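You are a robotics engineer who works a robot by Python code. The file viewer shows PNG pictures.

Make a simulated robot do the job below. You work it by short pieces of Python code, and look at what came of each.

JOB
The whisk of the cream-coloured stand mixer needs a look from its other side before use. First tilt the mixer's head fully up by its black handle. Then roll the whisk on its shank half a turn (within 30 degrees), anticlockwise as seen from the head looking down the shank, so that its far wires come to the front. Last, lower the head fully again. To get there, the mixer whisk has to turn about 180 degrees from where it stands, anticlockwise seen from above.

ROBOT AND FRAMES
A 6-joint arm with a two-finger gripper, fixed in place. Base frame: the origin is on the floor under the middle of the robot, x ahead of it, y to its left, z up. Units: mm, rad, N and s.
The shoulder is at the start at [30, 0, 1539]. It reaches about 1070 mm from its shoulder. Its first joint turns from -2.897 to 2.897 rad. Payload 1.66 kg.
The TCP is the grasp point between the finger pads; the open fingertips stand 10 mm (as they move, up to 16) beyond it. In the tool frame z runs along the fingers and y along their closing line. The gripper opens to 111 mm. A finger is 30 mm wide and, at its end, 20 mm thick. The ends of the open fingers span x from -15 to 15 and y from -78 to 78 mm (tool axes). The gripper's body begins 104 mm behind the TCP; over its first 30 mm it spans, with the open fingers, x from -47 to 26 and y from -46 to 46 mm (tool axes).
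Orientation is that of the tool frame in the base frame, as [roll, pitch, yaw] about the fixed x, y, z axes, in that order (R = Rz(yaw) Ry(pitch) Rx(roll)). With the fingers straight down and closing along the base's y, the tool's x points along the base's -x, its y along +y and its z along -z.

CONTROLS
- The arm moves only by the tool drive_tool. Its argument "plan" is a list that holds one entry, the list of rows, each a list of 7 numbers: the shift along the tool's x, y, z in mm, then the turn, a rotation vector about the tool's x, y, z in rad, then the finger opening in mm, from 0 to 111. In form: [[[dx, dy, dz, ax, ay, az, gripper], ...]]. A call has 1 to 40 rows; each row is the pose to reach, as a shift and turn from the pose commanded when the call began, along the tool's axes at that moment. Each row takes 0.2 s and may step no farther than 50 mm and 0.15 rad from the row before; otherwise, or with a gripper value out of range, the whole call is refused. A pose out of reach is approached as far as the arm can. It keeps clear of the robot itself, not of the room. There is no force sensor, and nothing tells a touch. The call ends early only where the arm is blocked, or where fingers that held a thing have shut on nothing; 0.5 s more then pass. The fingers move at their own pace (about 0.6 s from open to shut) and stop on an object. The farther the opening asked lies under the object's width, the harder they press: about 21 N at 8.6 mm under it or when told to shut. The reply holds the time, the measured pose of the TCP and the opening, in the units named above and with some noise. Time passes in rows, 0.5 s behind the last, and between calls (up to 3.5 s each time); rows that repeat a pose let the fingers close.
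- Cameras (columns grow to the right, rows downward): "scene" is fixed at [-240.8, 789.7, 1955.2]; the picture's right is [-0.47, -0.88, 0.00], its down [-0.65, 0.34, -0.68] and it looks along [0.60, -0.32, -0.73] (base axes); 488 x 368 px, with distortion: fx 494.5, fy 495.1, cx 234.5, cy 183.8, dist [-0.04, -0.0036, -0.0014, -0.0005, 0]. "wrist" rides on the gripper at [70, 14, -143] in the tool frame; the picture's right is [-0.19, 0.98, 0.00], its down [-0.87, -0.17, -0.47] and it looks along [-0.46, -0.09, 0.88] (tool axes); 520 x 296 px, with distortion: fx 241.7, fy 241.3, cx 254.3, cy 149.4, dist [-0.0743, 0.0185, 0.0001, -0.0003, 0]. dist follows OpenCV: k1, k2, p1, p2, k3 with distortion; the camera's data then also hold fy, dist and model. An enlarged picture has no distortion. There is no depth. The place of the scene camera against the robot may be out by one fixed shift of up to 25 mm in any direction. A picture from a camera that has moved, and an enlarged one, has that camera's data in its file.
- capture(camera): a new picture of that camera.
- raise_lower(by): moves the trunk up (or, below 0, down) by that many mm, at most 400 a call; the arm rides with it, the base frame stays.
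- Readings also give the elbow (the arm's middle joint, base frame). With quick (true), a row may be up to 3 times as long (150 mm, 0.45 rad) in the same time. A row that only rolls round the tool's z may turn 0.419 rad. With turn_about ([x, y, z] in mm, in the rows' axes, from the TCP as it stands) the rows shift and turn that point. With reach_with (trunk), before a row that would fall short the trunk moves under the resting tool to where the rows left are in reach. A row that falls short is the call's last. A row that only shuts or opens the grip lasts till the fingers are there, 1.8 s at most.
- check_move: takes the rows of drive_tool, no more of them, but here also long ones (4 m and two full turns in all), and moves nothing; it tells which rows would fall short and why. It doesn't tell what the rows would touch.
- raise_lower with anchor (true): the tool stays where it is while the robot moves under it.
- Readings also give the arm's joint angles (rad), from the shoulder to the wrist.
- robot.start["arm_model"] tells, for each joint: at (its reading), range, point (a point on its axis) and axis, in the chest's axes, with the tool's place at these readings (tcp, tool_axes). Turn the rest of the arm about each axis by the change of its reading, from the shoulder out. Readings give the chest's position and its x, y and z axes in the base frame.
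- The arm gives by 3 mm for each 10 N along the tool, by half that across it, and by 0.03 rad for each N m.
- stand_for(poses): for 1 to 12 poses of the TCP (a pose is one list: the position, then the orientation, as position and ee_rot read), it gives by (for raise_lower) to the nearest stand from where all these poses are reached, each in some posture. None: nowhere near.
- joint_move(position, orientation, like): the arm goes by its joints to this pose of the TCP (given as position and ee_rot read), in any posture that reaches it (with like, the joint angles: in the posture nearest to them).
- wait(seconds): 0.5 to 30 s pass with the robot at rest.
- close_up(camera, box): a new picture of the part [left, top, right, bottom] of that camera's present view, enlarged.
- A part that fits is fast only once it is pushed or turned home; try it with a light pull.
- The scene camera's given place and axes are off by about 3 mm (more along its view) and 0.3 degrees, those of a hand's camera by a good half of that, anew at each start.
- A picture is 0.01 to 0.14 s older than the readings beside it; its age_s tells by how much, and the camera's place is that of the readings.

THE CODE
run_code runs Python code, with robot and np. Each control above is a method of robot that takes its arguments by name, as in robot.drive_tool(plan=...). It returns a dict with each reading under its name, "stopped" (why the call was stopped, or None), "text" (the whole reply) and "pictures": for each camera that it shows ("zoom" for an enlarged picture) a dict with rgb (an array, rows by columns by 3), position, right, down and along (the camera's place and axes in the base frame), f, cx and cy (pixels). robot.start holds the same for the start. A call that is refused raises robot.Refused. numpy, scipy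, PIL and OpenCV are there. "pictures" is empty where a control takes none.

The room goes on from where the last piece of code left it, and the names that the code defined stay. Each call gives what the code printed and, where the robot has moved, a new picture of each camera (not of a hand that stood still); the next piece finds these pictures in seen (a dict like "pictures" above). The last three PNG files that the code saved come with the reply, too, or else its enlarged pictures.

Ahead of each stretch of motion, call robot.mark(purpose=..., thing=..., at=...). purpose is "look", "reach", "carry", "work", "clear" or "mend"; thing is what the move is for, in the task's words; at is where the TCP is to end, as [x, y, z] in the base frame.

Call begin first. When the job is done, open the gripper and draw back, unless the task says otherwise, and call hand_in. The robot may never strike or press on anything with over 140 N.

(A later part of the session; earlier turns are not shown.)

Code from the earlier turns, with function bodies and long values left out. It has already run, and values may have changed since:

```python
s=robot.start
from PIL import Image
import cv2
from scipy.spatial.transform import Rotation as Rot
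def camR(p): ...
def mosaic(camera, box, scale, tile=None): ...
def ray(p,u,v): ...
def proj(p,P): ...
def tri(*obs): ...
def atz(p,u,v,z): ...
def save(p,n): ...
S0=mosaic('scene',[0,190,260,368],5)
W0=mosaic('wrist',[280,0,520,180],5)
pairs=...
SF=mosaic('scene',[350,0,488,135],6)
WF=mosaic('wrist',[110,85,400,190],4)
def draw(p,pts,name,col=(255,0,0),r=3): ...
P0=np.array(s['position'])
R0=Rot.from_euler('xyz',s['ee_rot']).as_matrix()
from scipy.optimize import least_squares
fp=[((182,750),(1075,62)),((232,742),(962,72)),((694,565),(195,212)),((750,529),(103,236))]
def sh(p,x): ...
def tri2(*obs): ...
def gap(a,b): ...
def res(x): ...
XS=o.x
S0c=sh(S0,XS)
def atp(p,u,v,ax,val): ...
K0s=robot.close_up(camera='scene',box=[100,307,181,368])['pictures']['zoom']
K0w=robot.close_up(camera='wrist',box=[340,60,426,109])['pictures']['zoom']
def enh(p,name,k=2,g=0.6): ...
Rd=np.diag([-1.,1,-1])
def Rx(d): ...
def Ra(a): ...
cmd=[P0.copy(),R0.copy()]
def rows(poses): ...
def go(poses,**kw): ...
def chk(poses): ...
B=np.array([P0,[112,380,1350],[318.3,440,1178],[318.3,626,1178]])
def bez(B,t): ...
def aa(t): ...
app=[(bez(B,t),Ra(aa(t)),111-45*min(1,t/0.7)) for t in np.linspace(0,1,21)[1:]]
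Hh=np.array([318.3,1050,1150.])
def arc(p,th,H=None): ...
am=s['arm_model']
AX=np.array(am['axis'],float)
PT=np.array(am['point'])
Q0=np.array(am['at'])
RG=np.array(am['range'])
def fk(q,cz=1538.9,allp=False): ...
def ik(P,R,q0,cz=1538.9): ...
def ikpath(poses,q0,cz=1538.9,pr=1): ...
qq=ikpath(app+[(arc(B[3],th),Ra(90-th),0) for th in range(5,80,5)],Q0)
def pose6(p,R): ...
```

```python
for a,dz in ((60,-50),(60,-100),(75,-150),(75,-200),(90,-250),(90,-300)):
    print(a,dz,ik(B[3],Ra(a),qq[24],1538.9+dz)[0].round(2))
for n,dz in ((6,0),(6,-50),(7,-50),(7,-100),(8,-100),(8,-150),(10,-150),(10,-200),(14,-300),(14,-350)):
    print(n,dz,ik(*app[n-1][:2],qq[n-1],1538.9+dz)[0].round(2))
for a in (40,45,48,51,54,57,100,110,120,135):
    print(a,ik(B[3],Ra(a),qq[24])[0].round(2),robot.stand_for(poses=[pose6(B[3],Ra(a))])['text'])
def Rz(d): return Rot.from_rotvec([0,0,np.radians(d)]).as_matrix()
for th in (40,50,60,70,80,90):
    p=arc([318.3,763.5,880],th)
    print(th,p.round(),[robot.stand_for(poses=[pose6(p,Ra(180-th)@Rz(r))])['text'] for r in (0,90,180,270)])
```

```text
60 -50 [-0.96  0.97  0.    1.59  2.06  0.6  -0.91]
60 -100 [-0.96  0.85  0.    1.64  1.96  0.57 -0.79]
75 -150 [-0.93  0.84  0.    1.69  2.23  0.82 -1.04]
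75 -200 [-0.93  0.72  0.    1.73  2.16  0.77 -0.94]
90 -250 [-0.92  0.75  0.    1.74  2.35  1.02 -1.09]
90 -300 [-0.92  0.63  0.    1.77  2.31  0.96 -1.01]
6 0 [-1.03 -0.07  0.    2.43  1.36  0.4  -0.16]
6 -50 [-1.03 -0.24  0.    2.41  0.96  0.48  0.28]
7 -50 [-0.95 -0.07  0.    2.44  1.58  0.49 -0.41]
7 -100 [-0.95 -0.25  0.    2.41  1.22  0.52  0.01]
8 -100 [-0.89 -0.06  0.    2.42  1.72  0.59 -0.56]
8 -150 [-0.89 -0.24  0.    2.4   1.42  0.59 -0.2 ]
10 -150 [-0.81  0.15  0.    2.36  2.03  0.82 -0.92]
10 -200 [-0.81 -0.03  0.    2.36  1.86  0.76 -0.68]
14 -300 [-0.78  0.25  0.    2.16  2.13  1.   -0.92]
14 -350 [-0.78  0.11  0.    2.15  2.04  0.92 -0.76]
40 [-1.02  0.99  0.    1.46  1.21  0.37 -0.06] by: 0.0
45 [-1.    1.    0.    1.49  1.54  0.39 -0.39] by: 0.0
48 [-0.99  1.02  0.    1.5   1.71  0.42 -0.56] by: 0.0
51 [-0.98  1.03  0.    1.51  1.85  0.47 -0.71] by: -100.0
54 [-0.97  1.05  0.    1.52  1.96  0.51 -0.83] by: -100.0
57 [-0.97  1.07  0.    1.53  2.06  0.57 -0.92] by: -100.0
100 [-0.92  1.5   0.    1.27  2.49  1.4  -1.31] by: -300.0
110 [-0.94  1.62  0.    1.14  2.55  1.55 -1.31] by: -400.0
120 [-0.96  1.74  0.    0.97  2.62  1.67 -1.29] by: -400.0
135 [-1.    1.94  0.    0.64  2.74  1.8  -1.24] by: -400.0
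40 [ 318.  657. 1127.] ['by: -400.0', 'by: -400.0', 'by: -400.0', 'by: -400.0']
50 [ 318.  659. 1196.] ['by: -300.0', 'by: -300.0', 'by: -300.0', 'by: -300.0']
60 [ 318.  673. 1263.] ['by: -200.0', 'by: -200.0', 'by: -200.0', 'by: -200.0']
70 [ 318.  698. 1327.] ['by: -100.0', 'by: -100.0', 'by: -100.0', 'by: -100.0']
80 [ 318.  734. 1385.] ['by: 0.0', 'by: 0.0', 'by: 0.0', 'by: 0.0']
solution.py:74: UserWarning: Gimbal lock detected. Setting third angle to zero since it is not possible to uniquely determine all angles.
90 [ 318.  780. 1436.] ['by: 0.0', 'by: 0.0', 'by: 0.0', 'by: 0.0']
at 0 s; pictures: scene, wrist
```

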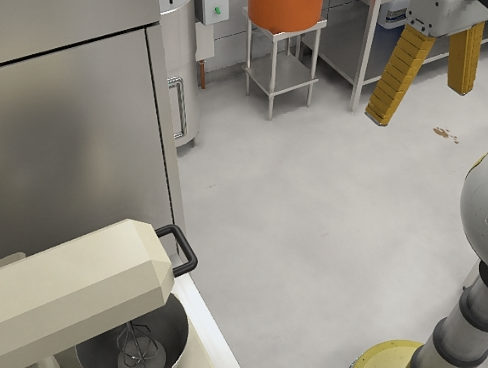

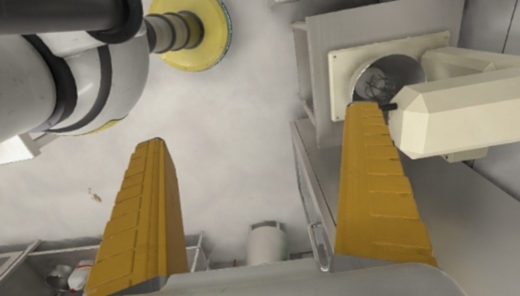

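```python
L1,L2=374.4,345.6
def ik2(P,R,cz,qp=None):
    w=np.array(P)-249.8*R[:,2]-[31.2,-1,cz]
    az=np.arctan2(w[1],w[0]);r=np.hypot(w[0],w[1])-100;d=np.hypot(r,w[2]);e=np.arctan2(r,w[2])
    if d>L1+L2 or d<30: return None
    q2=e-np.arccos((L1**2+d*d-L2**2)/(2*L1*d));q4=e+np.arccos((L2**2+d*d-L1**2)/(2*L2*d))
    # wrist: R = Rz(az) Rx(q5) Ry(q6) Rx(q7) C
    C=Rot.from_euler('ZXY',[-Q0[0],Q0[4],Q0[5]]).as_matrix()@Rot.from_rotvec([Q0[6],0,0]).as_matrix();C=C.T@np.array(am['tool_axes']).T
    M=Rz(-np.degrees(az))@R@C.T
    q5,q6,q7=Rot.from_matrix(M).as_euler('XYX')
    c=[np.array([-az,q2,0,q4,q5,q6,q7]),np.array([-az,q2,0,q4,q5+np.pi,-q6,q7+np.pi])]
    if qp is None: return c[0]
    for q in c:
        for j in(4,6): q[j]=qp[j]+(q[j]-qp[j]+np.pi)%(2*np.pi)-np.pi
    return min(c,key=lambda q:np.abs(q-qp).sum())
def ikpath(poses,q0,cz,pr=1):
    q=np.array(q0)
    for i,(p,r,g) in enumerate(poses):
        n=ik2(p,r,cz,q)
        if n is None: print(i+1,np.round(p),'far');continue
        q=n;bad=[j+1 for j in range(7) if j!=2 and not RG[j,0]<q[j]<RG[j,1]]
        if bad or i%pr==0 or i==len(poses)-1: print(i+1,np.round(p),q.round(2),bad)
    return q
print(ik2(P0,R0,1538.9))
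for cz in (1339,1289,1239,1189):
    print('cz',cz)
    q=ikpath(app+[(arc(B[3],th),Ra(90-th*.5),0) for th in range(5,75,5)],Q0,cz,3)
    for th in (35,45,60):
        print(' whisk',th,ik2(arc([318.3,763.5,880],th),Ra(180-th),cz).round(2),ik2(arc([318.3,763.5,780],th),Ra(180-th),cz).round(2))
```

```text
[-1.361 -0.191  0.     1.823  0.     1.569  1.36 ]
cz 1339
1 [ 109.  359. 1538.] [-1.33 -0.27  0.    1.32  0.03  1.43  1.33] []
4 [ 131.  375. 1445.] [-1.18 -0.51  0.    1.6   0.24  1.05  1.12] []
7 [ 169.  398. 1362.] [-0.96 -0.45  0.    2.08  0.67  0.84  0.7 ] []
10 [ 215.  430. 1292.] [-0.81  0.22  0.    2.89  1.13  0.81  0.32] []
11 [ 230.  443. 1271.] [-0.79  0.46  0.    3.09  1.24  0.81  0.23] [4]
12 [ 245.  457. 1253.] [-0.78  0.64  0.    3.21  1.34  0.8   0.16] [4]
13 [ 260.  473. 1236.] [-0.78  0.78  0.    3.26  1.42  0.8   0.1 ] [4]
14 [ 274.  490. 1221.] [-0.78  0.88  0.    3.27  1.49  0.79  0.06] [4]
15 [ 286.  509. 1208.] [-0.8   0.94  0.    3.26  1.53  0.78  0.03] [4]
16 [ 297.  529. 1198.] [-0.81  0.99  0.    3.22  1.56  0.76  0.01] [4]
17 [ 306.  550. 1189.] [-0.83  1.02  0.    3.17  1.57  0.74  0.  ] [4]
18 [ 313.  574. 1183.] [-0.86  1.04  0.    3.12  1.57  0.71  0.  ] [4]
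19 [ 317.  599. 1179.] [-0.89  1.05  0.    3.07  1.57  0.68 -0.  ] [4]
20 [ 318.  626. 1178.] [-0.92  1.06  0.    3.01  1.57  0.65 -0.  ] [4]
21 [ 318.  630. 1215.] [-0.93  0.93  0.    2.92  1.5   0.65  0.06] [4]
22 [ 318.  637. 1251.] [-0.94  0.8   0.    2.8   1.42  0.64  0.12] []
25 [ 318.  678. 1355.] [-0.99  0.52  0.    2.4   1.19  0.62  0.32] []
28 [ 318.  743. 1444.] [-1.06  0.47  0.    2.    0.93  0.61  0.55] []
31 [ 318.  830. 1513.] [-1.13  0.65  0.    1.59  0.69  0.64  0.78] []
33 [ 318.  896. 1546.] far
34 [ 318.  931. 1558.] far
 whisk 35 [-1.06  1.94  0.    2.71  2.81  1.05 -0.98] [-1.01  2.18  0.    2.74  2.79  1.06 -0.92]
 whisk 45 [-1.03  1.62  0.    2.89  2.67  0.92 -0.87] [-0.96  1.79  0.    3.04  2.62  0.95 -0.79]
 whisk 60 [-1.01  1.21  0.    2.88  2.4   0.75 -0.67] [-0.91  1.31  0.    3.12  2.33  0.82 -0.57]
cz 1289
1 [ 109.  359. 1538.] [-1.33 -0.23  0.    1.18  0.03  1.43  1.33] []
4 [ 131.  375. 1445.] [-1.18 -0.51  0.    1.46  0.24  1.05  1.12] []
7 [ 169.  398. 1362.] [-0.96 -0.53  0.    1.88  0.67  0.84  0.7 ] []
10 [ 215.  430. 1292.] [-0.81 -0.04  0.    2.59  1.13  0.81  0.32] []
12 [ 245.  457. 1253.] [-0.78  0.4   0.    2.98  1.34  0.8   0.16] [4]
13 [ 260.  473. 1236.] [-0.78  0.56  0.    3.07  1.42  0.8   0.1 ] [4]
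14 [ 274.  490. 1221.] [-0.78  0.67  0.    3.12  1.49  0.79  0.06] [4]
15 [ 286.  509. 1208.] [-0.8   0.76  0.    3.12  1.53  0.78  0.03] [4]
16 [ 297.  529. 1198.] [-0.81  0.82  0.    3.11  1.56  0.76  0.01] [4]
17 [ 306.  550. 1189.] [-0.83  0.86  0.    3.07  1.57  0.74  0.  ] [4]
18 [ 313.  574. 1183.] [-0.86  0.88  0.    3.02  1.57  0.71  0.  ] [4]
19 [ 317.  599. 1179.] [-0.89  0.91  0.    2.97  1.57  0.68 -0.  ] [4]
20 [ 318.  626. 1178.] [-0.92  0.92  0.    2.92  1.57  0.65 -0.  ] [4]
22 [ 318.  637. 1251.] [-0.94  0.67  0.    2.69  1.42  0.64  0.12] []
25 [ 318.  678. 1355.] [-0.99  0.43  0.    2.26  1.19  0.62  0.32] []
28 [ 318.  743. 1444.] [-1.06  0.42  0.    1.87  0.93  0.61  0.55] []
31 [ 318.  830. 1513.] [-1.13  0.66  0.    1.44  0.69  0.64  0.78] []
33 [ 318.  896. 1546.] far
34 [ 318.  931. 1558.] far
 whisk 35 [-1.06  1.78  0.    2.77  2.81  1.05 -0.98] [-1.01  1.99  0.    2.85  2.79  1.06 -0.92]
 whisk 45 [-1.03  1.49  0.    2.89  2.67  0.92 -0.87] [-0.96  1.65  0.    3.06  2.62  0.95 -0.79]
 whisk 60 [-1.01  1.08  0.    2.82  2.4   0.75 -0.67] [-0.91  1.18  0.    3.07  2.33  0.82 -0.57]
cz 1239
1 [ 109.  359. 1538.] [-1.33 -0.17  0.    1.03  0.03  1.43  1.33] []
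4 [ 131.  375. 1445.] [-1.18 -0.48  0.    1.32  0.24  1.05  1.12] []
7 [ 169.  398. 1362.] [-0.96 -0.57  0.    1.7   0.67  0.84  0.7 ] []
10 [ 215.  430. 1292.] [-0.81 -0.24  0.    2.31  1.13  0.81  0.32] []
13 [ 260.  473. 1236.] [-0.78  0.33  0.    2.85  1.42  0.8   0.1 ] []
14 [ 274.  490. 1221.] [-0.78  0.47  0.    2.92  1.49  0.79  0.06] [4]
15 [ 286.  509. 1208.] [-0.8   0.57  0.    2.96  1.53  0.78  0.03] [4]
16 [ 297.  529. 1198.] [-0.81  0.64  0.    2.96  1.56  0.76  0.01] [4]
17 [ 306.  550. 1189.] [-0.83  0.69  0.    2.94  1.57  0.74  0.  ] [4]
19 [ 317.  599. 1179.] [-0.89  0.76  0.    2.86  1.57  0.68 -0.  ] []
22 [ 318.  637. 1251.] [-0.94  0.54  0.    2.55  1.42  0.64  0.12] []
25 [ 318.  678. 1355.] [-0.99  0.35  0.    2.13  1.19  0.62  0.32] []
28 [ 318.  743. 1444.] [-1.06  0.39  0.    1.73  0.93  0.61  0.55] []
31 [ 318.  830. 1513.] [-1.13  0.71  0.    1.26  0.69  0.64  0.78] []
32 [ 318.  862. 1531.] far
33 [ 318.  896. 1546.] far
34 [ 318.  931. 1558.] far
 whisk 35 [-1.06  1.64  0.    2.79  2.81  1.05 -0.98] [-1.01  1.83  0.    2.9   2.79  1.06 -0.92]
 whisk 45 [-1.03  1.36  0.    2.87  2.67  0.92 -0.87] [-0.96  1.52  0.    3.06  2.62  0.95 -0.79]
 whisk 60 [-1.01  0.95  0.    2.74  2.4   0.75 -0.67] [-0.91  1.03  0.    3.    2.33  0.82 -0.57]
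cz 1189
1 [ 109.  359. 1538.] [-1.33 -0.08  0.    0.87  0.03  1.43  1.33] []
4 [ 131.  375. 1445.] [-1.18 -0.44  0.    1.19  0.24  1.05  1.12] []
7 [ 169.  398. 1362.] [-0.96 -0.58  0.    1.55  0.67  0.84  0.7 ] []
10 [ 215.  430. 1292.] [-0.81 -0.37  0.    2.08  1.13  0.81  0.32] []
13 [ 260.  473. 1236.] [-0.78  0.12  0.    2.61  1.42  0.8   0.1 ] []
16 [ 297.  529. 1198.] [-0.81  0.46  0.    2.79  1.56  0.76  0.01] []
19 [ 317.  599. 1179.] [-0.89  0.61  0.    2.73  1.57  0.68 -0.  ] []
22 [ 318.  637. 1251.] [-0.94  0.42  0.    2.41  1.42  0.64  0.12] []
25 [ 318.  678. 1355.] [-0.99  0.28  0.    1.99  1.19  0.62  0.32] []
28 [ 318.  743. 1444.] [-1.06  0.38  0.    1.59  0.93  0.61  0.55] []
31 [ 318.  830. 1513.] far
32 [ 318.  862. 1531.] far
33 [ 318.  896. 1546.] far
34 [ 318.  931. 1558.] far
 whisk 35 [-1.06  1.51  0.    2.79  2.81  1.05 -0.98] [-1.01  1.69  0.    2.93  2.79  1.06 -0.92]
 whisk 45 [-1.03  1.23  0.    2.83  2.67  0.92 -0.87] [-0.96  1.38  0.    3.05  2.62  0.95 -0.79]
 whisk 60 [-1.01  0.83  0.    2.65  2.4   0.75 -0.67] [-0.91  0.89  0.    2.91  2.33  0.82 -0.57]
at 0 s; pictures: none, as the robot has not moved
```

```python
A0=75
BAR=np.array([318.3,621,1178.])
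G=BAR+Ra(A0)[:,2]*4
robot.mark(purpose='reach',thing="mixer head's black handle",at=G.round(1).tolist())
r=robot.raise_lower(by=-240);print(r['text'])
cmd=[np.array(r['position']),Rot.from_euler('xyz',r['ee_rot']).as_matrix()]
B=np.array([cmd[0],cmd[0]+[15,110,-20],G-Ra(A0)[:,2]*130,G])
def aa(t): return A0*np.sin(min(t/0.8,1)*np.pi/2)
app=[(bez(B,t),Ra(aa(t)),111-50*min(1,t/0.7)) for t in np.linspace(0,1,19)[1:]]
ikpath(app,r['joint angles'],r['chest position'][2],2)
c=robot.check_move(plan=[rows(app)])['text'];print(c)
if 'every row' in c: r=go(app[:8])
```

```text
clock: 3.2
position: [107.5, 356.5, 1331.2]
ee_rot: [3.14, 0.0, -3.141]
gripper_width: 110.8
joint angles: [-1.356, -0.19, 0.0, 1.82, 0.0, 1.569, 1.356]
elbow: [15.5, -68.5, 1667.1]
trunk travel left (down, up): [-296.0, 294.0]
chest position: [-1.0, -0.5, 1298.1]
chest axes: [[1.0, 0.0, 0.0], [0.0, 1.0, 0.0], [0.0, 0.0, 1.0]]
1 [ 112.  374. 1327.] [-1.34 -0.23  0.    1.83  0.03  1.43  1.34] []
3 [ 128.  406. 1315.] [-1.26 -0.29  0.    1.91  0.14  1.17  1.24] []
5 [ 154.  434. 1299.] [-1.16 -0.27  0.    2.07  0.31  0.96  1.06] []
7 [ 185.  460. 1280.] [-1.04 -0.13  0.    2.32  0.57  0.82  0.82] []
9 [ 219.  485. 1259.] [-0.95  0.12  0.    2.59  0.83  0.76  0.58] []
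11 [ 252.  510. 1238.] [-0.9   0.37  0.    2.79  1.04  0.75  0.41] []
13 [ 281.  538. 1217.] [-0.87  0.55  0.    2.86  1.15  0.74  0.32] []
15 [ 304.  569. 1199.] [-0.88  0.66  0.    2.85  1.17  0.73  0.3 ] []
17 [ 317.  605. 1183.] [-0.91  0.74  0.    2.81  1.16  0.71  0.32] []
18 [ 318.  625. 1177.] [-0.93  0.77  0.    2.79  1.15  0.69  0.33] []
every row is in reach
clock: 5.2
position: [199.7, 470.6, 1268.3]
ee_rot: [2.133, -0.001, -3.14]
gripper_width: 80.0
joint angles: [-0.988, 0.0, 0.0, 2.48, 0.721, 0.789, 0.677]
elbow: [31.0, -1.1, 1676.0]
joints allow a turn about the tool's z of: [2.269, -3.665]
trunk travel left (down, up): [-296.0, 294.0]
chest position: [-1.1, -0.6, 1299.1]
chest axes: [[1.0, 0.0, 0.0003], [0.0, 1.0, 0.0003], [-0.0003, -0.0003, 1.0]]
stopped None err [-1.9 -1.7 -1.4] [0.006 0.001 0.002]
at 5 s; pictures: scene, wrist
```

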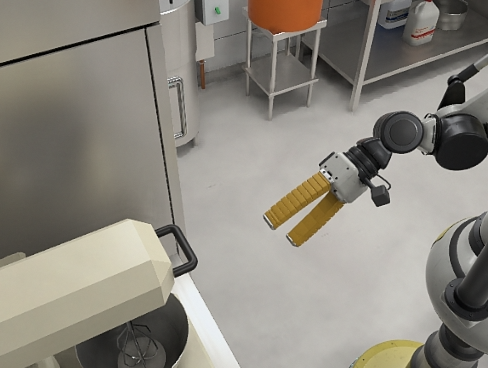

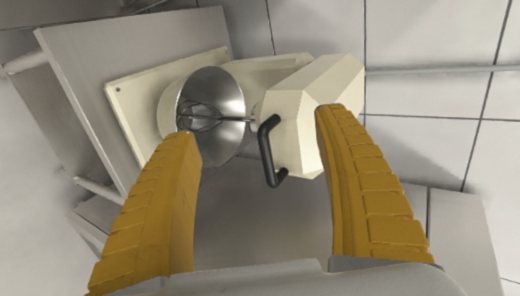

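```python
W1=mosaic('wrist',[150,35,380,200],6);save(W1,'W1.png')
print(W1['position'])
z=robot.close_up(camera='wrist',box=[280,45,366,94])['pictures']['zoom'];H1=z;enh(z,'H1.png',2,1)
```

```text
[ 130.6  358.3 1355.8]
at 5 s; pictures: W1.png, H1.png
```

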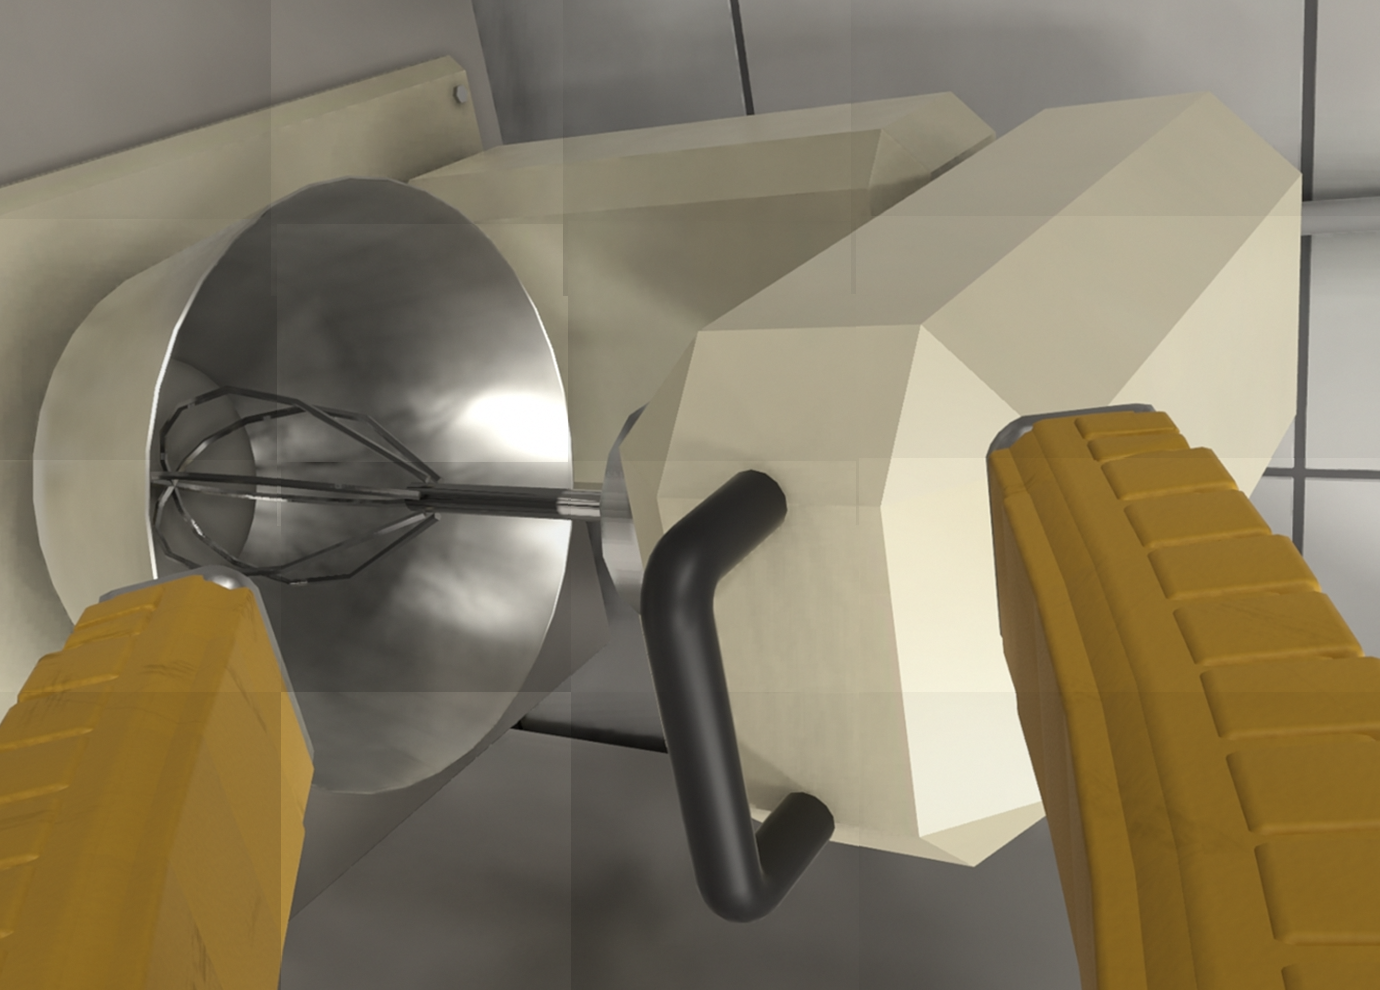

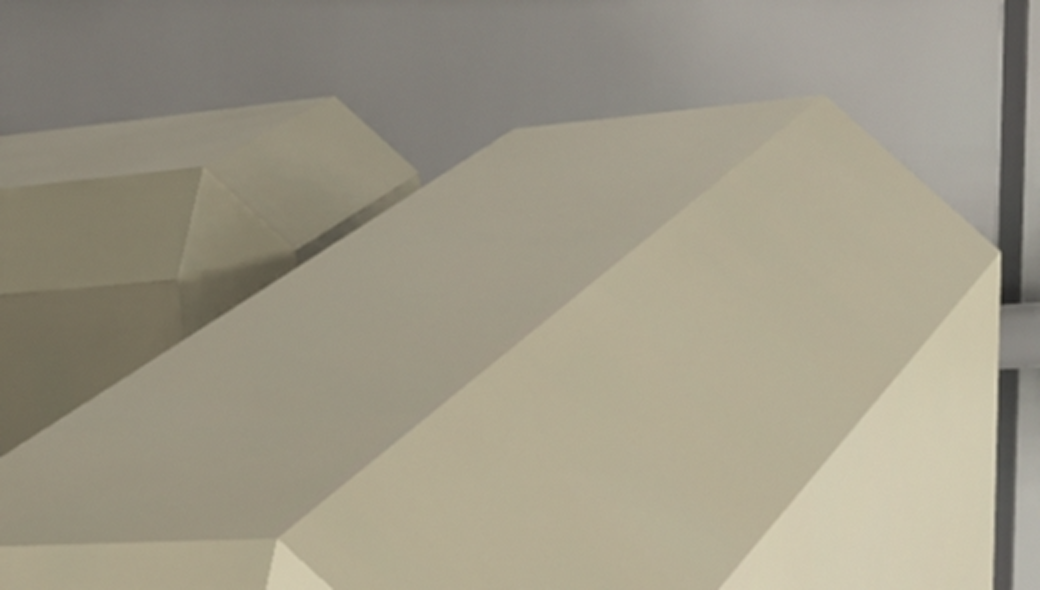

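```python
for k,uv in {'side-x up':(921,324),'side-x low':(699,331),'ft-x':(881,506),'ft+x':(920,836),'top+x':(1046,800),'side+x':(973,866),'fb-x':(657,497)}.items():
    print(k,tri((W1,*uv),(S0c,*pairs[k][0]),(W0,*pairs[k][1])),tri((W1,*uv),(W0,*pairs[k][1])))
print('col side top front',tri((W1,881,129),(W0,1145,277)),'col front top',tri((W1,868,188),(W0,1090,330)),'col rear bottom',tri((W1,497,147),(W0,898,203)),'bolt',tri((W1,462,94),(W0,888,153)))
for uv in [(1045,109),(1209,92)]: print(atp(W1,*uv,0,234))
print(atp(W1,1045,109,2,1145),atp(W1,1209,92,2,1210.5),atp(W1,1301,174,2,1244.5),atp(W1,1301,174,0,269),atp(W1,1295,416,0,367.5))
for x in (240,245,250): print(x,[atp(W1,*uv,0,x) for uv in [(881,129),(951,92)]],[atp(W1,*uv,0,x+22) for uv in [(930,174),(993,131)]])
print('bar',atp(W1,706,750,2,1178),atp(W1,706,750,1,621))
print('shank',[atp(W1,*uv,1,763.5) for uv in [(425,498),(600,505),(520,486),(520,517),(170,482)]])
```

```text
side-x up (array([ 235.,  699., 1208.]), [1.1, 0.9, 1.1]) (array([ 235.8,  701.7, 1205.7]), [0.2, 0.2])
side-x low (array([ 235. ,  699.1, 1142.5]), [1.1, 1.0, 1.4]) (array([ 236.1,  702.7, 1138.9]), [0.0, 0.0])
ft-x (array([ 269.9,  664.4, 1207.7]), [0.8, 0.9, 0.7]) (array([ 270.5,  666.1, 1206.1]), [0.0, 0.0])
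ft+x (array([ 369. ,  663.9, 1208.3]), [0.9, 0.7, 1.2]) (array([ 371.2,  666.7, 1206. ]), [0.1, 0.1])
top+x (array([ 374.6,  700.2, 1234.5]), [3.7, 3.2, 5.1]) (array([ 382. ,  711.1, 1226.6]), [1.8, 1.8])
side+x (array([ 404. ,  698.6, 1208.1]), [1.0, 0.9, 1.2]) (array([ 406.2,  701.5, 1205.7]), [0.1, 0.1])
fb-x (array([ 270.4,  664.5, 1141.8]), [1.0, 0.7, 1.0]) (array([ 271.5,  667.1, 1139. ]), [0.2, 0.2])
col side top front (array([ 231.8,  970. , 1078.8]), [0.2, 0.2]) col front top (array([ 252.4,  949.5, 1079.5]), [0.9, 0.9]) col rear bottom (array([ 231.5, 1045.9,  809.8]), [0.1, 0.1]) bolt (array([ 200.8, 1044.4,  794.5]), [0.4, 0.4])
[ 234.   990.  1143.7]
[ 234.   988.1 1209.3]
[ 233.4  986.1 1145. ] [ 233.1  982.9 1210.5] [ 266.5  981.6 1244.5] [ 269.   993.1 1242.4] [ 367.5  989.9 1243.1]
240 [array([ 240. , 1020.7, 1055.8]), array([ 240. , 1106.5, 1057. ])] [array([ 262. , 1019.8, 1078.2]), array([ 262. , 1112.7, 1075.1])]
245 [array([ 245. , 1050.9, 1042.1]), array([ 245. , 1140.7, 1043.3])] [array([ 267. , 1044.9, 1067.7]), array([ 267. , 1141.4, 1064.5])]
250 [array([ 250. , 1081.2, 1028.4]), array([ 250. , 1174.9, 1029.6])] [array([ 272. , 1070.1, 1057.1]), array([ 272. , 1170.1, 1053.8])]
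bar [ 313.5  611.6 1178. ] [ 320.2  621.  1171.4]
shank [array([320.4, 763.5, 958.4]), array([ 319.5,  763.5, 1045.1]), array([ 313.2,  763.5, 1009.2]), array([ 326.4,  763.5, 1005.5]), array([319. , 763.5, 802.1])]
at 5 s; pictures: none, as the robot has not moved
```

```python
rest=[(p+np.array([1,0,-3.])*(i+1)/10,R,g if i<6 else g-(i-5)*4) for i,(p,R,g) in enumerate(app[8:])]
robot.mark(purpose='reach',thing="mixer head's black handle",at=rest[-1][0].round(1).tolist())
r=go(rest)
W2=mosaic('wrist',[120,30,400,260],4);save(W2,'W2.png')
S2=mosaic('scene',[110,170,290,320],5);save(S2,'S2.png')
```

```text
clock: 7.6
position: [318.6, 623.8, 1172.8]
ee_rot: [1.833, 0.001, -3.139]
gripper_width: 45.3
joint angles: [-0.923, 0.789, 0.0, 2.805, 1.154, 0.695, 0.33]
elbow: [189.5, 213.1, 1562.3]
joints allow a turn about the tool's z of: [2.618, -3.316]
trunk travel left (down, up): [-296.0, 294.0]
chest position: [-0.6, -0.3, 1299.1]
chest axes: [[1.0, 0.0, -0.0001], [0.0, 1.0, 0.0001], [0.0001, -0.0001, 1.0]]
stopped None err [-0.7 -1.1 -1.2] [-0.    -0.001  0.003]
at 8 s; pictures: scene, wrist, W2.png, S2.png
```

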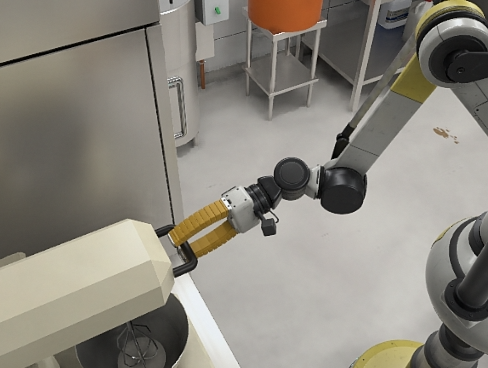

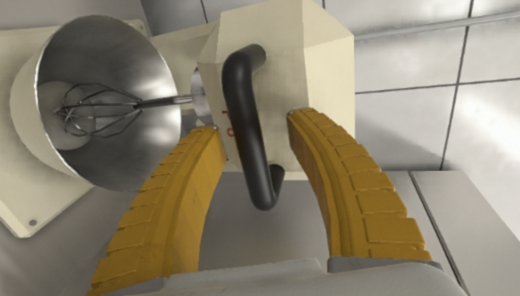

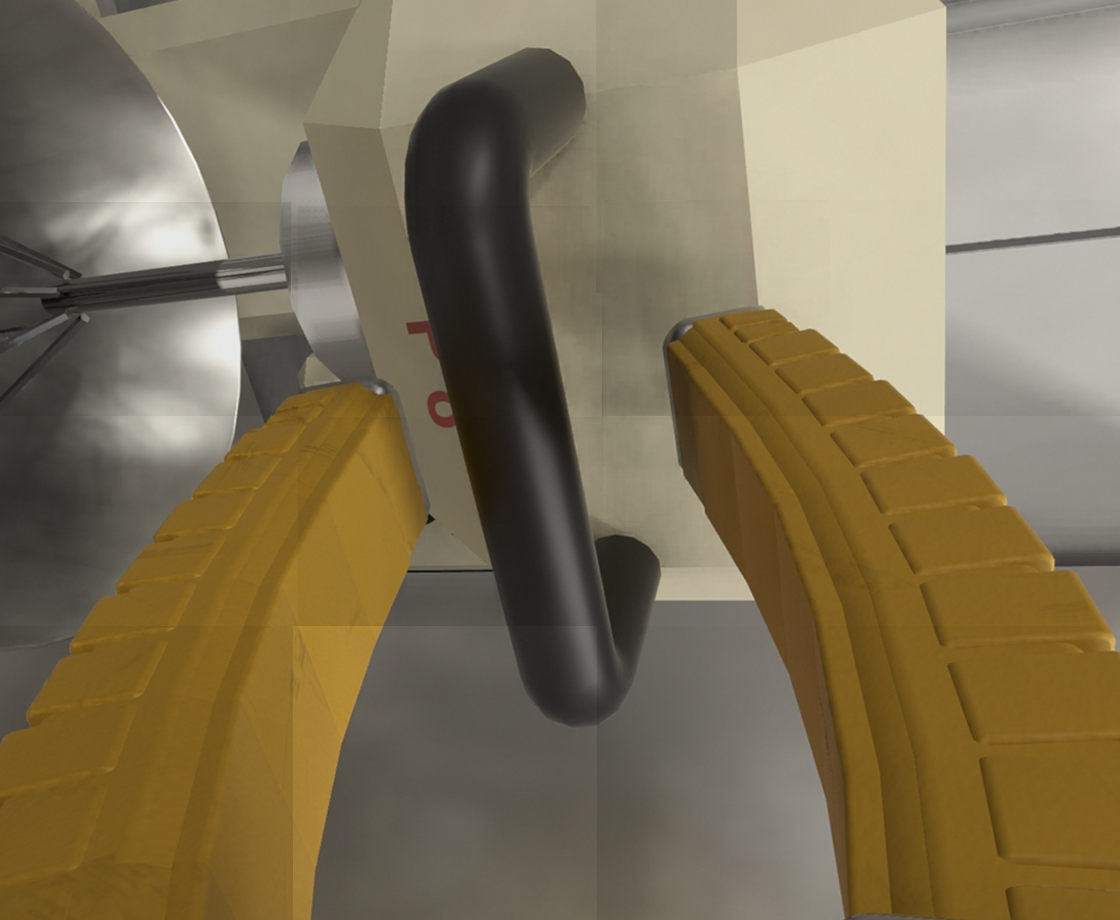

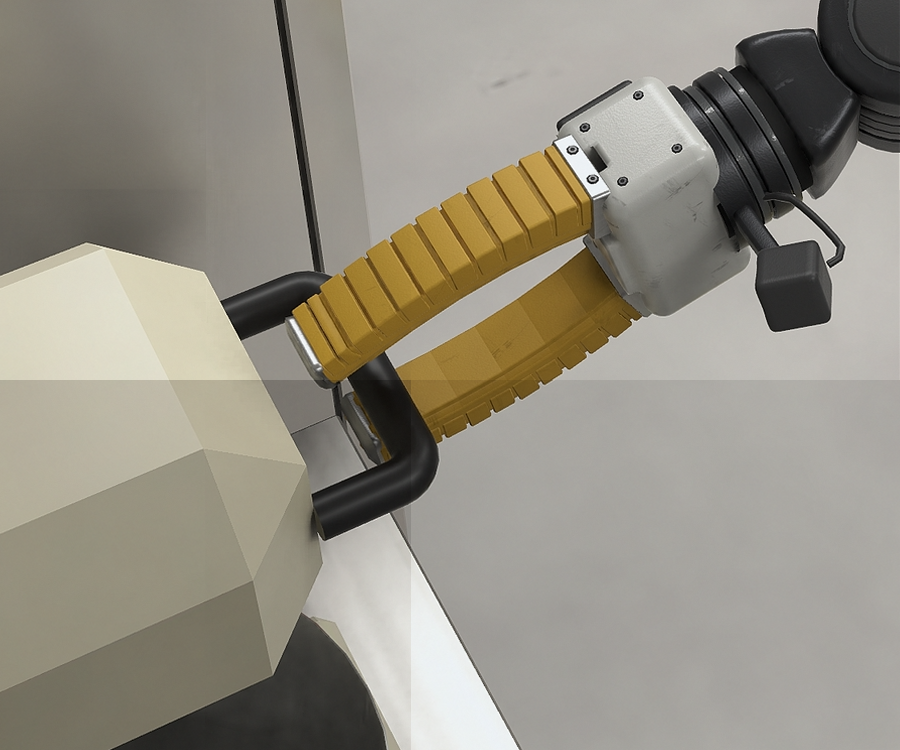

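```python
def meas(r): return np.array(r['position']),Rot.from_euler('xyz',r['ee_rot']).as_matrix()
Pm,Rm=meas(r)
def barx(p1,uv1,p2,uv2):
    # intersection of two rays projected on the y-z plane
    o1,d1=ray(p1,*uv1);o2,d2=ray(p2,*uv2)
    t=np.linalg.solve(np.c_[d1[1:],-d2[1:]],(o2-o1)[1:]);return np.r_[319,(o1+t[0]*d1)[1:]]
b=barx(W2,(515,400),S0c,(917,272));print(b,Rm.T@(b-Pm))
b=barx(W2,(515,400),W1,(706,750));print(b,Rm.T@(b-Pm))
print(tri((W2,737,66),(W1,881,506),(W0,642,548)),tri((W2,380,128),(W1,657,497),(W0,566,505)))
print('tips',Rm.T@(tri((W2,680,330),(sh(S2,XS),331,387))[0]-Pm),tri((W2,680,330),(sh(S2,XS),331,387)))
```

```text
[ 319.     619.634 1171.702] [-0.388 -2.141 -3.74 ]
[ 319.     621.725 1170.89 ] [-0.393 -2.383 -1.51 ]
(array([ 271.1,  666.7, 1205.5]), [0.5, 0.4, 0.3]) (array([ 271.7,  667.4, 1138.5]), [0.1, 0.3, 0.2])
tips [11.737 25.53   9.435] (array([ 306.8,  639.5, 1195. ]), [0.2, 0.2])
at 8 s; pictures: none, as the robot has not moved
```

```python
BAR=np.array([319,621.5,1172.]);Hh=np.array([319,1010,1140.]);DEEP=6
def lp(th,g=0,H=None):
    R=Ra(75-0.25*th);return (arc(BAR,th,H)+R[:,2]*DEEP,R,g)
print(robot.check_move(plan=[rows([lp(t) for t in range(0,76,5)])])['text'])
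robot.mark(purpose='reach',thing="mixer head's black handle",at=lp(0)[0].round(1).tolist())
r=go([lp(0,25),lp(0,0)])
robot.mark(purpose='work',thing="mixer's head, tilted up by its black handle",at=lp(12)[0].round(1).tolist())
if 8<r['gripper_width']<25: r=go([lp(t) for t in (1,3,5.5,8,10.5,12)])
W3=mosaic('wrist',[120,30,400,260],4);save(W3,'W3.png')
S3=mosaic('scene',[40,140,270,368],5);save(S3,'S3.png')
```

```text
would fall short: row 15, 16 (row 15: the arm is stretched; short by 23.0 mm and 0.017 rad; the last pose is in reach with the trunk moved by 200.0 mm; with reach_with the robot looks for a place from which the rows are in reach)
clock: 8.6
position: [317.6, 629.7, 1168.7]
ee_rot: [1.833, 0.001, -3.139]
gripper_width: 12.0
joint angles: [-0.93, 0.803, 0.0, 2.806, 1.152, 0.688, 0.332]
elbow: [192.0, 216.1, 1557.1]
joints allow a turn about the tool's z of: [2.618, -3.316]
trunk travel left (down, up): [-296.0, 294.0]
chest position: [-0.1, 0.8, 1299.9]
chest axes: [[1.0, 0.0, 0.0], [0.0, 1.0, -0.0006], [0.0, 0.0006, 1.0]]
stopped None err [-1.4  2.4 -1.7] [-0.    -0.001  0.003]
clock: 10.2
position: [319.3, 647.0, 1245.9]
ee_rot: [1.89, 0.001, -3.139]
gripper_width: 11.0
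joint angles: [-0.953, 0.581, 0.0, 2.55, 1.056, 0.686, 0.408]
elbow: [148.3, 167.7, 1612.5]
joints allow a turn about the tool's z of: [2.618, -3.316]
trunk travel left (down, up): [-296.0, 294.0]
chest position: [0.5, 2.2, 1297.7]
chest axes: [[1.0, 0.0, -0.0006], [0.0, 1.0, -0.0024], [0.0006, 0.0024, 1.0]]
stopped None err [ 0.3  4.7 -4.3] [-0.005 -0.001  0.003]
at 10 s; pictures: scene, wrist, W3.png, S3.png
```

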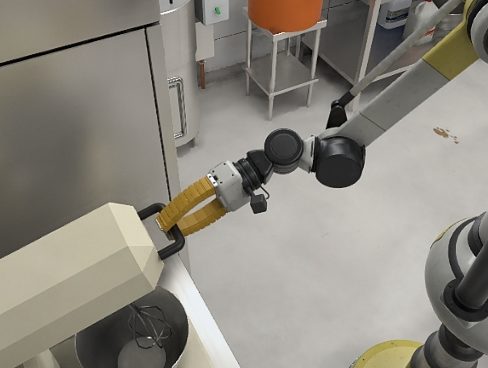

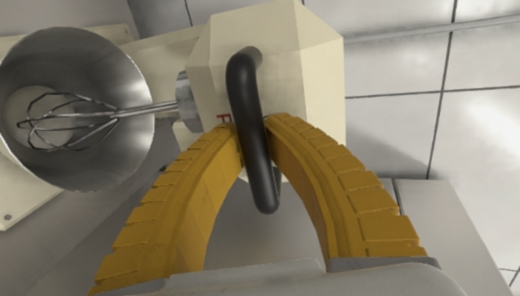

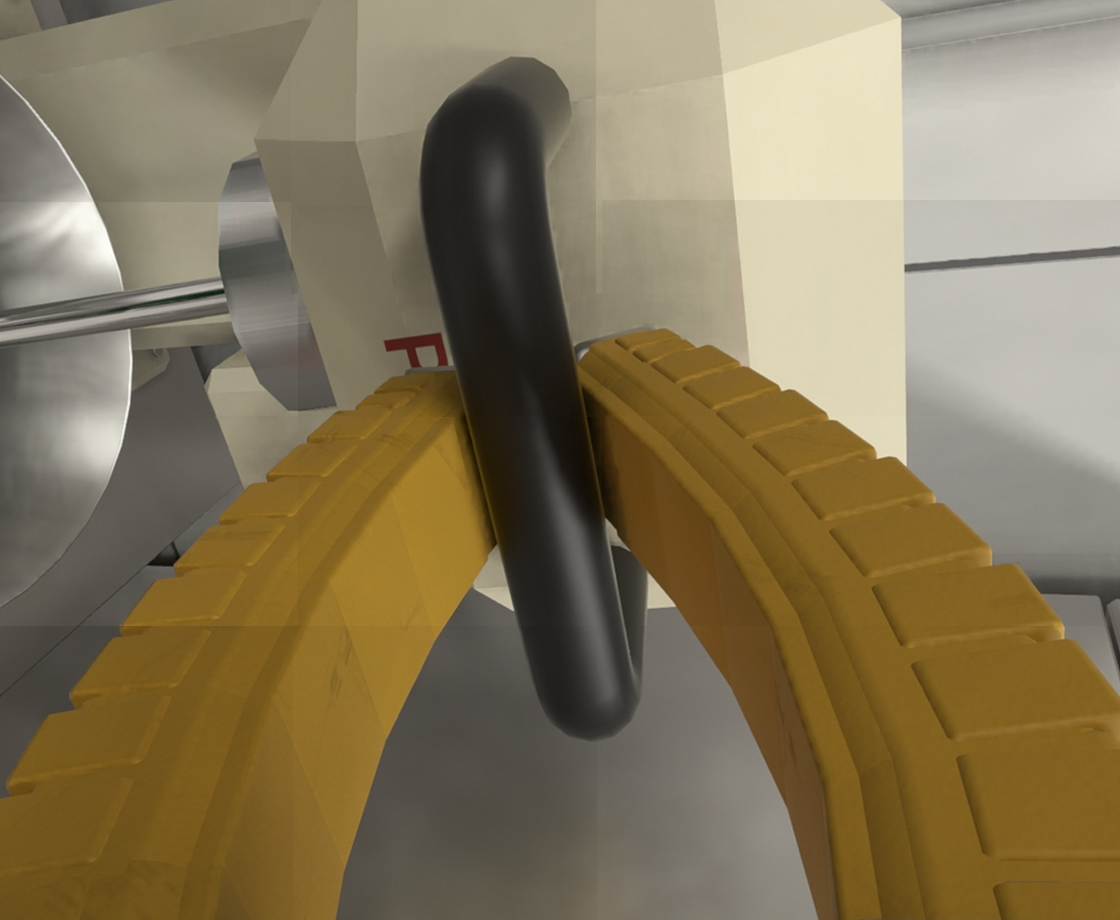

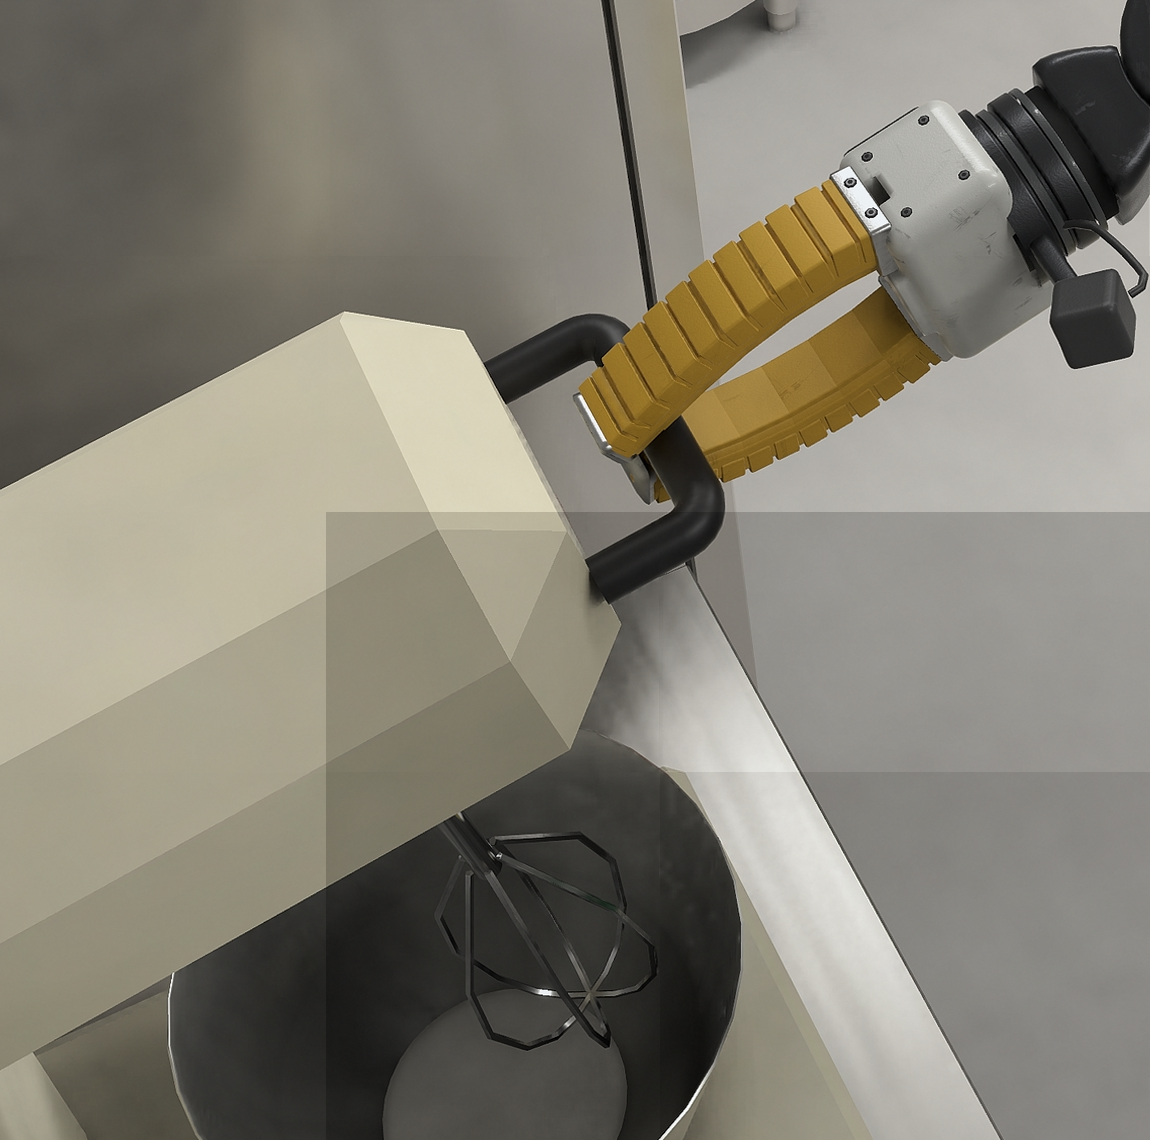

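```python
OBS=[] # (cam,isScene,frame,name,u,v)
def add(p,sc,fr,d):
    for k,uv in d.items(): OBS.append((p,sc,fr,k,*uv))
nm=['top+x','top-x','ft+x','ft-x','side-x up','side-x low','side+x','fb-x','whisk tip','table corner']
add(S0,1,0,{k:pairs[k][0] for k in nm});add(W0,0,0,{k:pairs[k][1] for k in nm})
add(W1,0,0,{'side-x up':(921,324),'side-x low':(699,331),'ft-x':(881,506),'ft+x':(920,836),'side+x':(973,866),'fb-x':(657,497),'whisk tip':(171,482)})
add(W2,0,0,{'ft-x':(737,66),'fb-x':(380,128),'top-x':(945,6)})
add(S3,1,1,{'top+x':(345,312),'top-x':(440,530),'ft+x':(464,331),'ft-x':(565,531),'side-x up':(510,659),'side-x low':(570,749),'fb-x':(621,624),'whisk tip':(589,995)})
add(W3,0,1,{'ft-x':(723,74),'fb-x':(357,142),'top-x':(901,18)})
X0={k:tri((S0c,*pairs[k][0]),(W0,*pairs[k][1]))[0] for k in nm}
def wc(p,x):
    q=dict(p);C=camR(p).T;q['position']=np.array(p['position'])+C@x[:3];C=C@Rot.from_rotvec(x[3:]).as_matrix()
    q['right'],q['down'],q['along']=C.T;return q
def BA(th0):
    global XS,XW,HB,PTS,TH
    n=len(th0)
    def f(x):
        xs,xw,H=x[:6],x[6:12],np.r_[319,x[12:14]];th=np.r_[0,x[14:14+n]];P=dict(zip(nm,x[14+n:].reshape(-1,3)))
        r=[]
        for p,sc,fr,k,u,v in OBS:
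            c=sh(p,xs) if sc else wc(p,xw);X=arc(P[k],th[fr],H)
            e=(proj(c,X)[0]-[u,v])*np.linalg.norm(X-c['position'])/p['f']
            r+=list(e/(0.4 if sc else 0.8))
        r+=list(xs[:3]/20)+list(xs[3:]/.005)+list(xw[:3]/2)+list(xw[3:]/.003)
        for (a,b) in fp: r.append(gap((sh(SF,xs),*a),(wc(WF,xw),*b))/1.5)
        return np.array(r)
    x0=np.r_[XS,np.zeros(6),1010,1140,th0,np.concatenate([X0[k] for k in nm])]
    o=least_squares(f,x0,x_scale='jac');x=o.x
    sd=np.sqrt(np.diag(np.linalg.inv(o.jac.T@o.jac)))
    XS,XW,HB,TH=x[:6],x[6:12],np.r_[319,x[12:14]],x[14:14+n];PTS=dict(zip(nm,x[14+n:].reshape(-1,3)))
    print('XS',XS,'XW',XW,'\nH',HB,sd[12:14],'th',TH,sd[14:14+n],'rms',np.sqrt(np.mean(o.fun**2)),np.abs(o.fun).max())
BA([11])
for k in nm: print(k,PTS[k].round(1))
Pm,Rm=meas(r)
b=barx(wc(W3,XW),(527,400),sh(S3,XS),(683,462));print(b,Rm.T@(b-Pm))
b0=barx(wc(W2,XW),(515,400),sh(S0,XS),(917,272));print(b0,arc(b0,TH[0],HB))
```

```text
XS [14.657 10.227 -2.223  0.    -0.003 -0.001] XW [-1.841  0.217  0.052 -0.001  0.    -0.003] 
H [ 319.    1050.833 1103.56 ] [3.805 2.097] th [10.573] [0.086] rms 0.8344015568389401 4.010034804954046
top+x [ 370.3  699.7 1240.8]
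top-x [ 271.   700.8 1238.3]
ft+x [ 370.4  665.7 1204.7]
ft-x [ 271.3  666.3 1203.6]
side-x up [ 235.8  700.8 1204.4]
side-x low [ 235.7  700.7 1138.4]
side+x [ 405.7  700.4 1204.9]
fb-x [ 271.5  665.9 1137.2]
whisk tip [323.1 766.1 794.7]
table corner [589.4 557.1 759.3]
[ 319.     639.215 1246.902] [ 0.319 -1.491 -7.706]
[ 319.     621.503 1169.013] [ 319.     640.803 1246.682]
at 10 s; pictures: none, as the robot has not moved
```

```python
Hh=HB.copy();BAR=np.array([319,621.,1169.5]);DEEP=7
robot.mark(purpose='work',thing="mixer's head, tilted up by its black handle",at=lp(31)[0].round(1).tolist())
r=go([lp(t) for t in (12.2,14.5,17.5,20.5,23.5,26.5,29,31)])
W4=mosaic('wrist',[0,30,400,260],3);save(W4,'W4.png')
S4=mosaic('scene',[0,100,260,368],4);save(S4,'S4.png')
```

```text
clock: 12.2
position: [319.3, 724.1, 1374.8]
ee_rot: [1.971, -0.002, 3.139]
gripper_width: 11.0
joint angles: [-1.04, 0.454, 0.0, 2.058, 0.878, 0.653, 0.585]
elbow: [112.5, 141.7, 1634.5]
joints allow a turn about the tool's z of: [2.443, -3.491]
trunk travel left (down, up): [-296.0, 294.0]
chest position: [0.4, 1.7, 1297.7]
chest axes: [[1.0, 0.0, -0.0005], [0.0, 1.0, -0.002], [0.0005, 0.002, 1.0]]
stopped None err [ 0.3  1.3 -4. ] [-0.003  0.002 -0.003]
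at 12 s; pictures: scene, wrist, W4.png, S4.png
```

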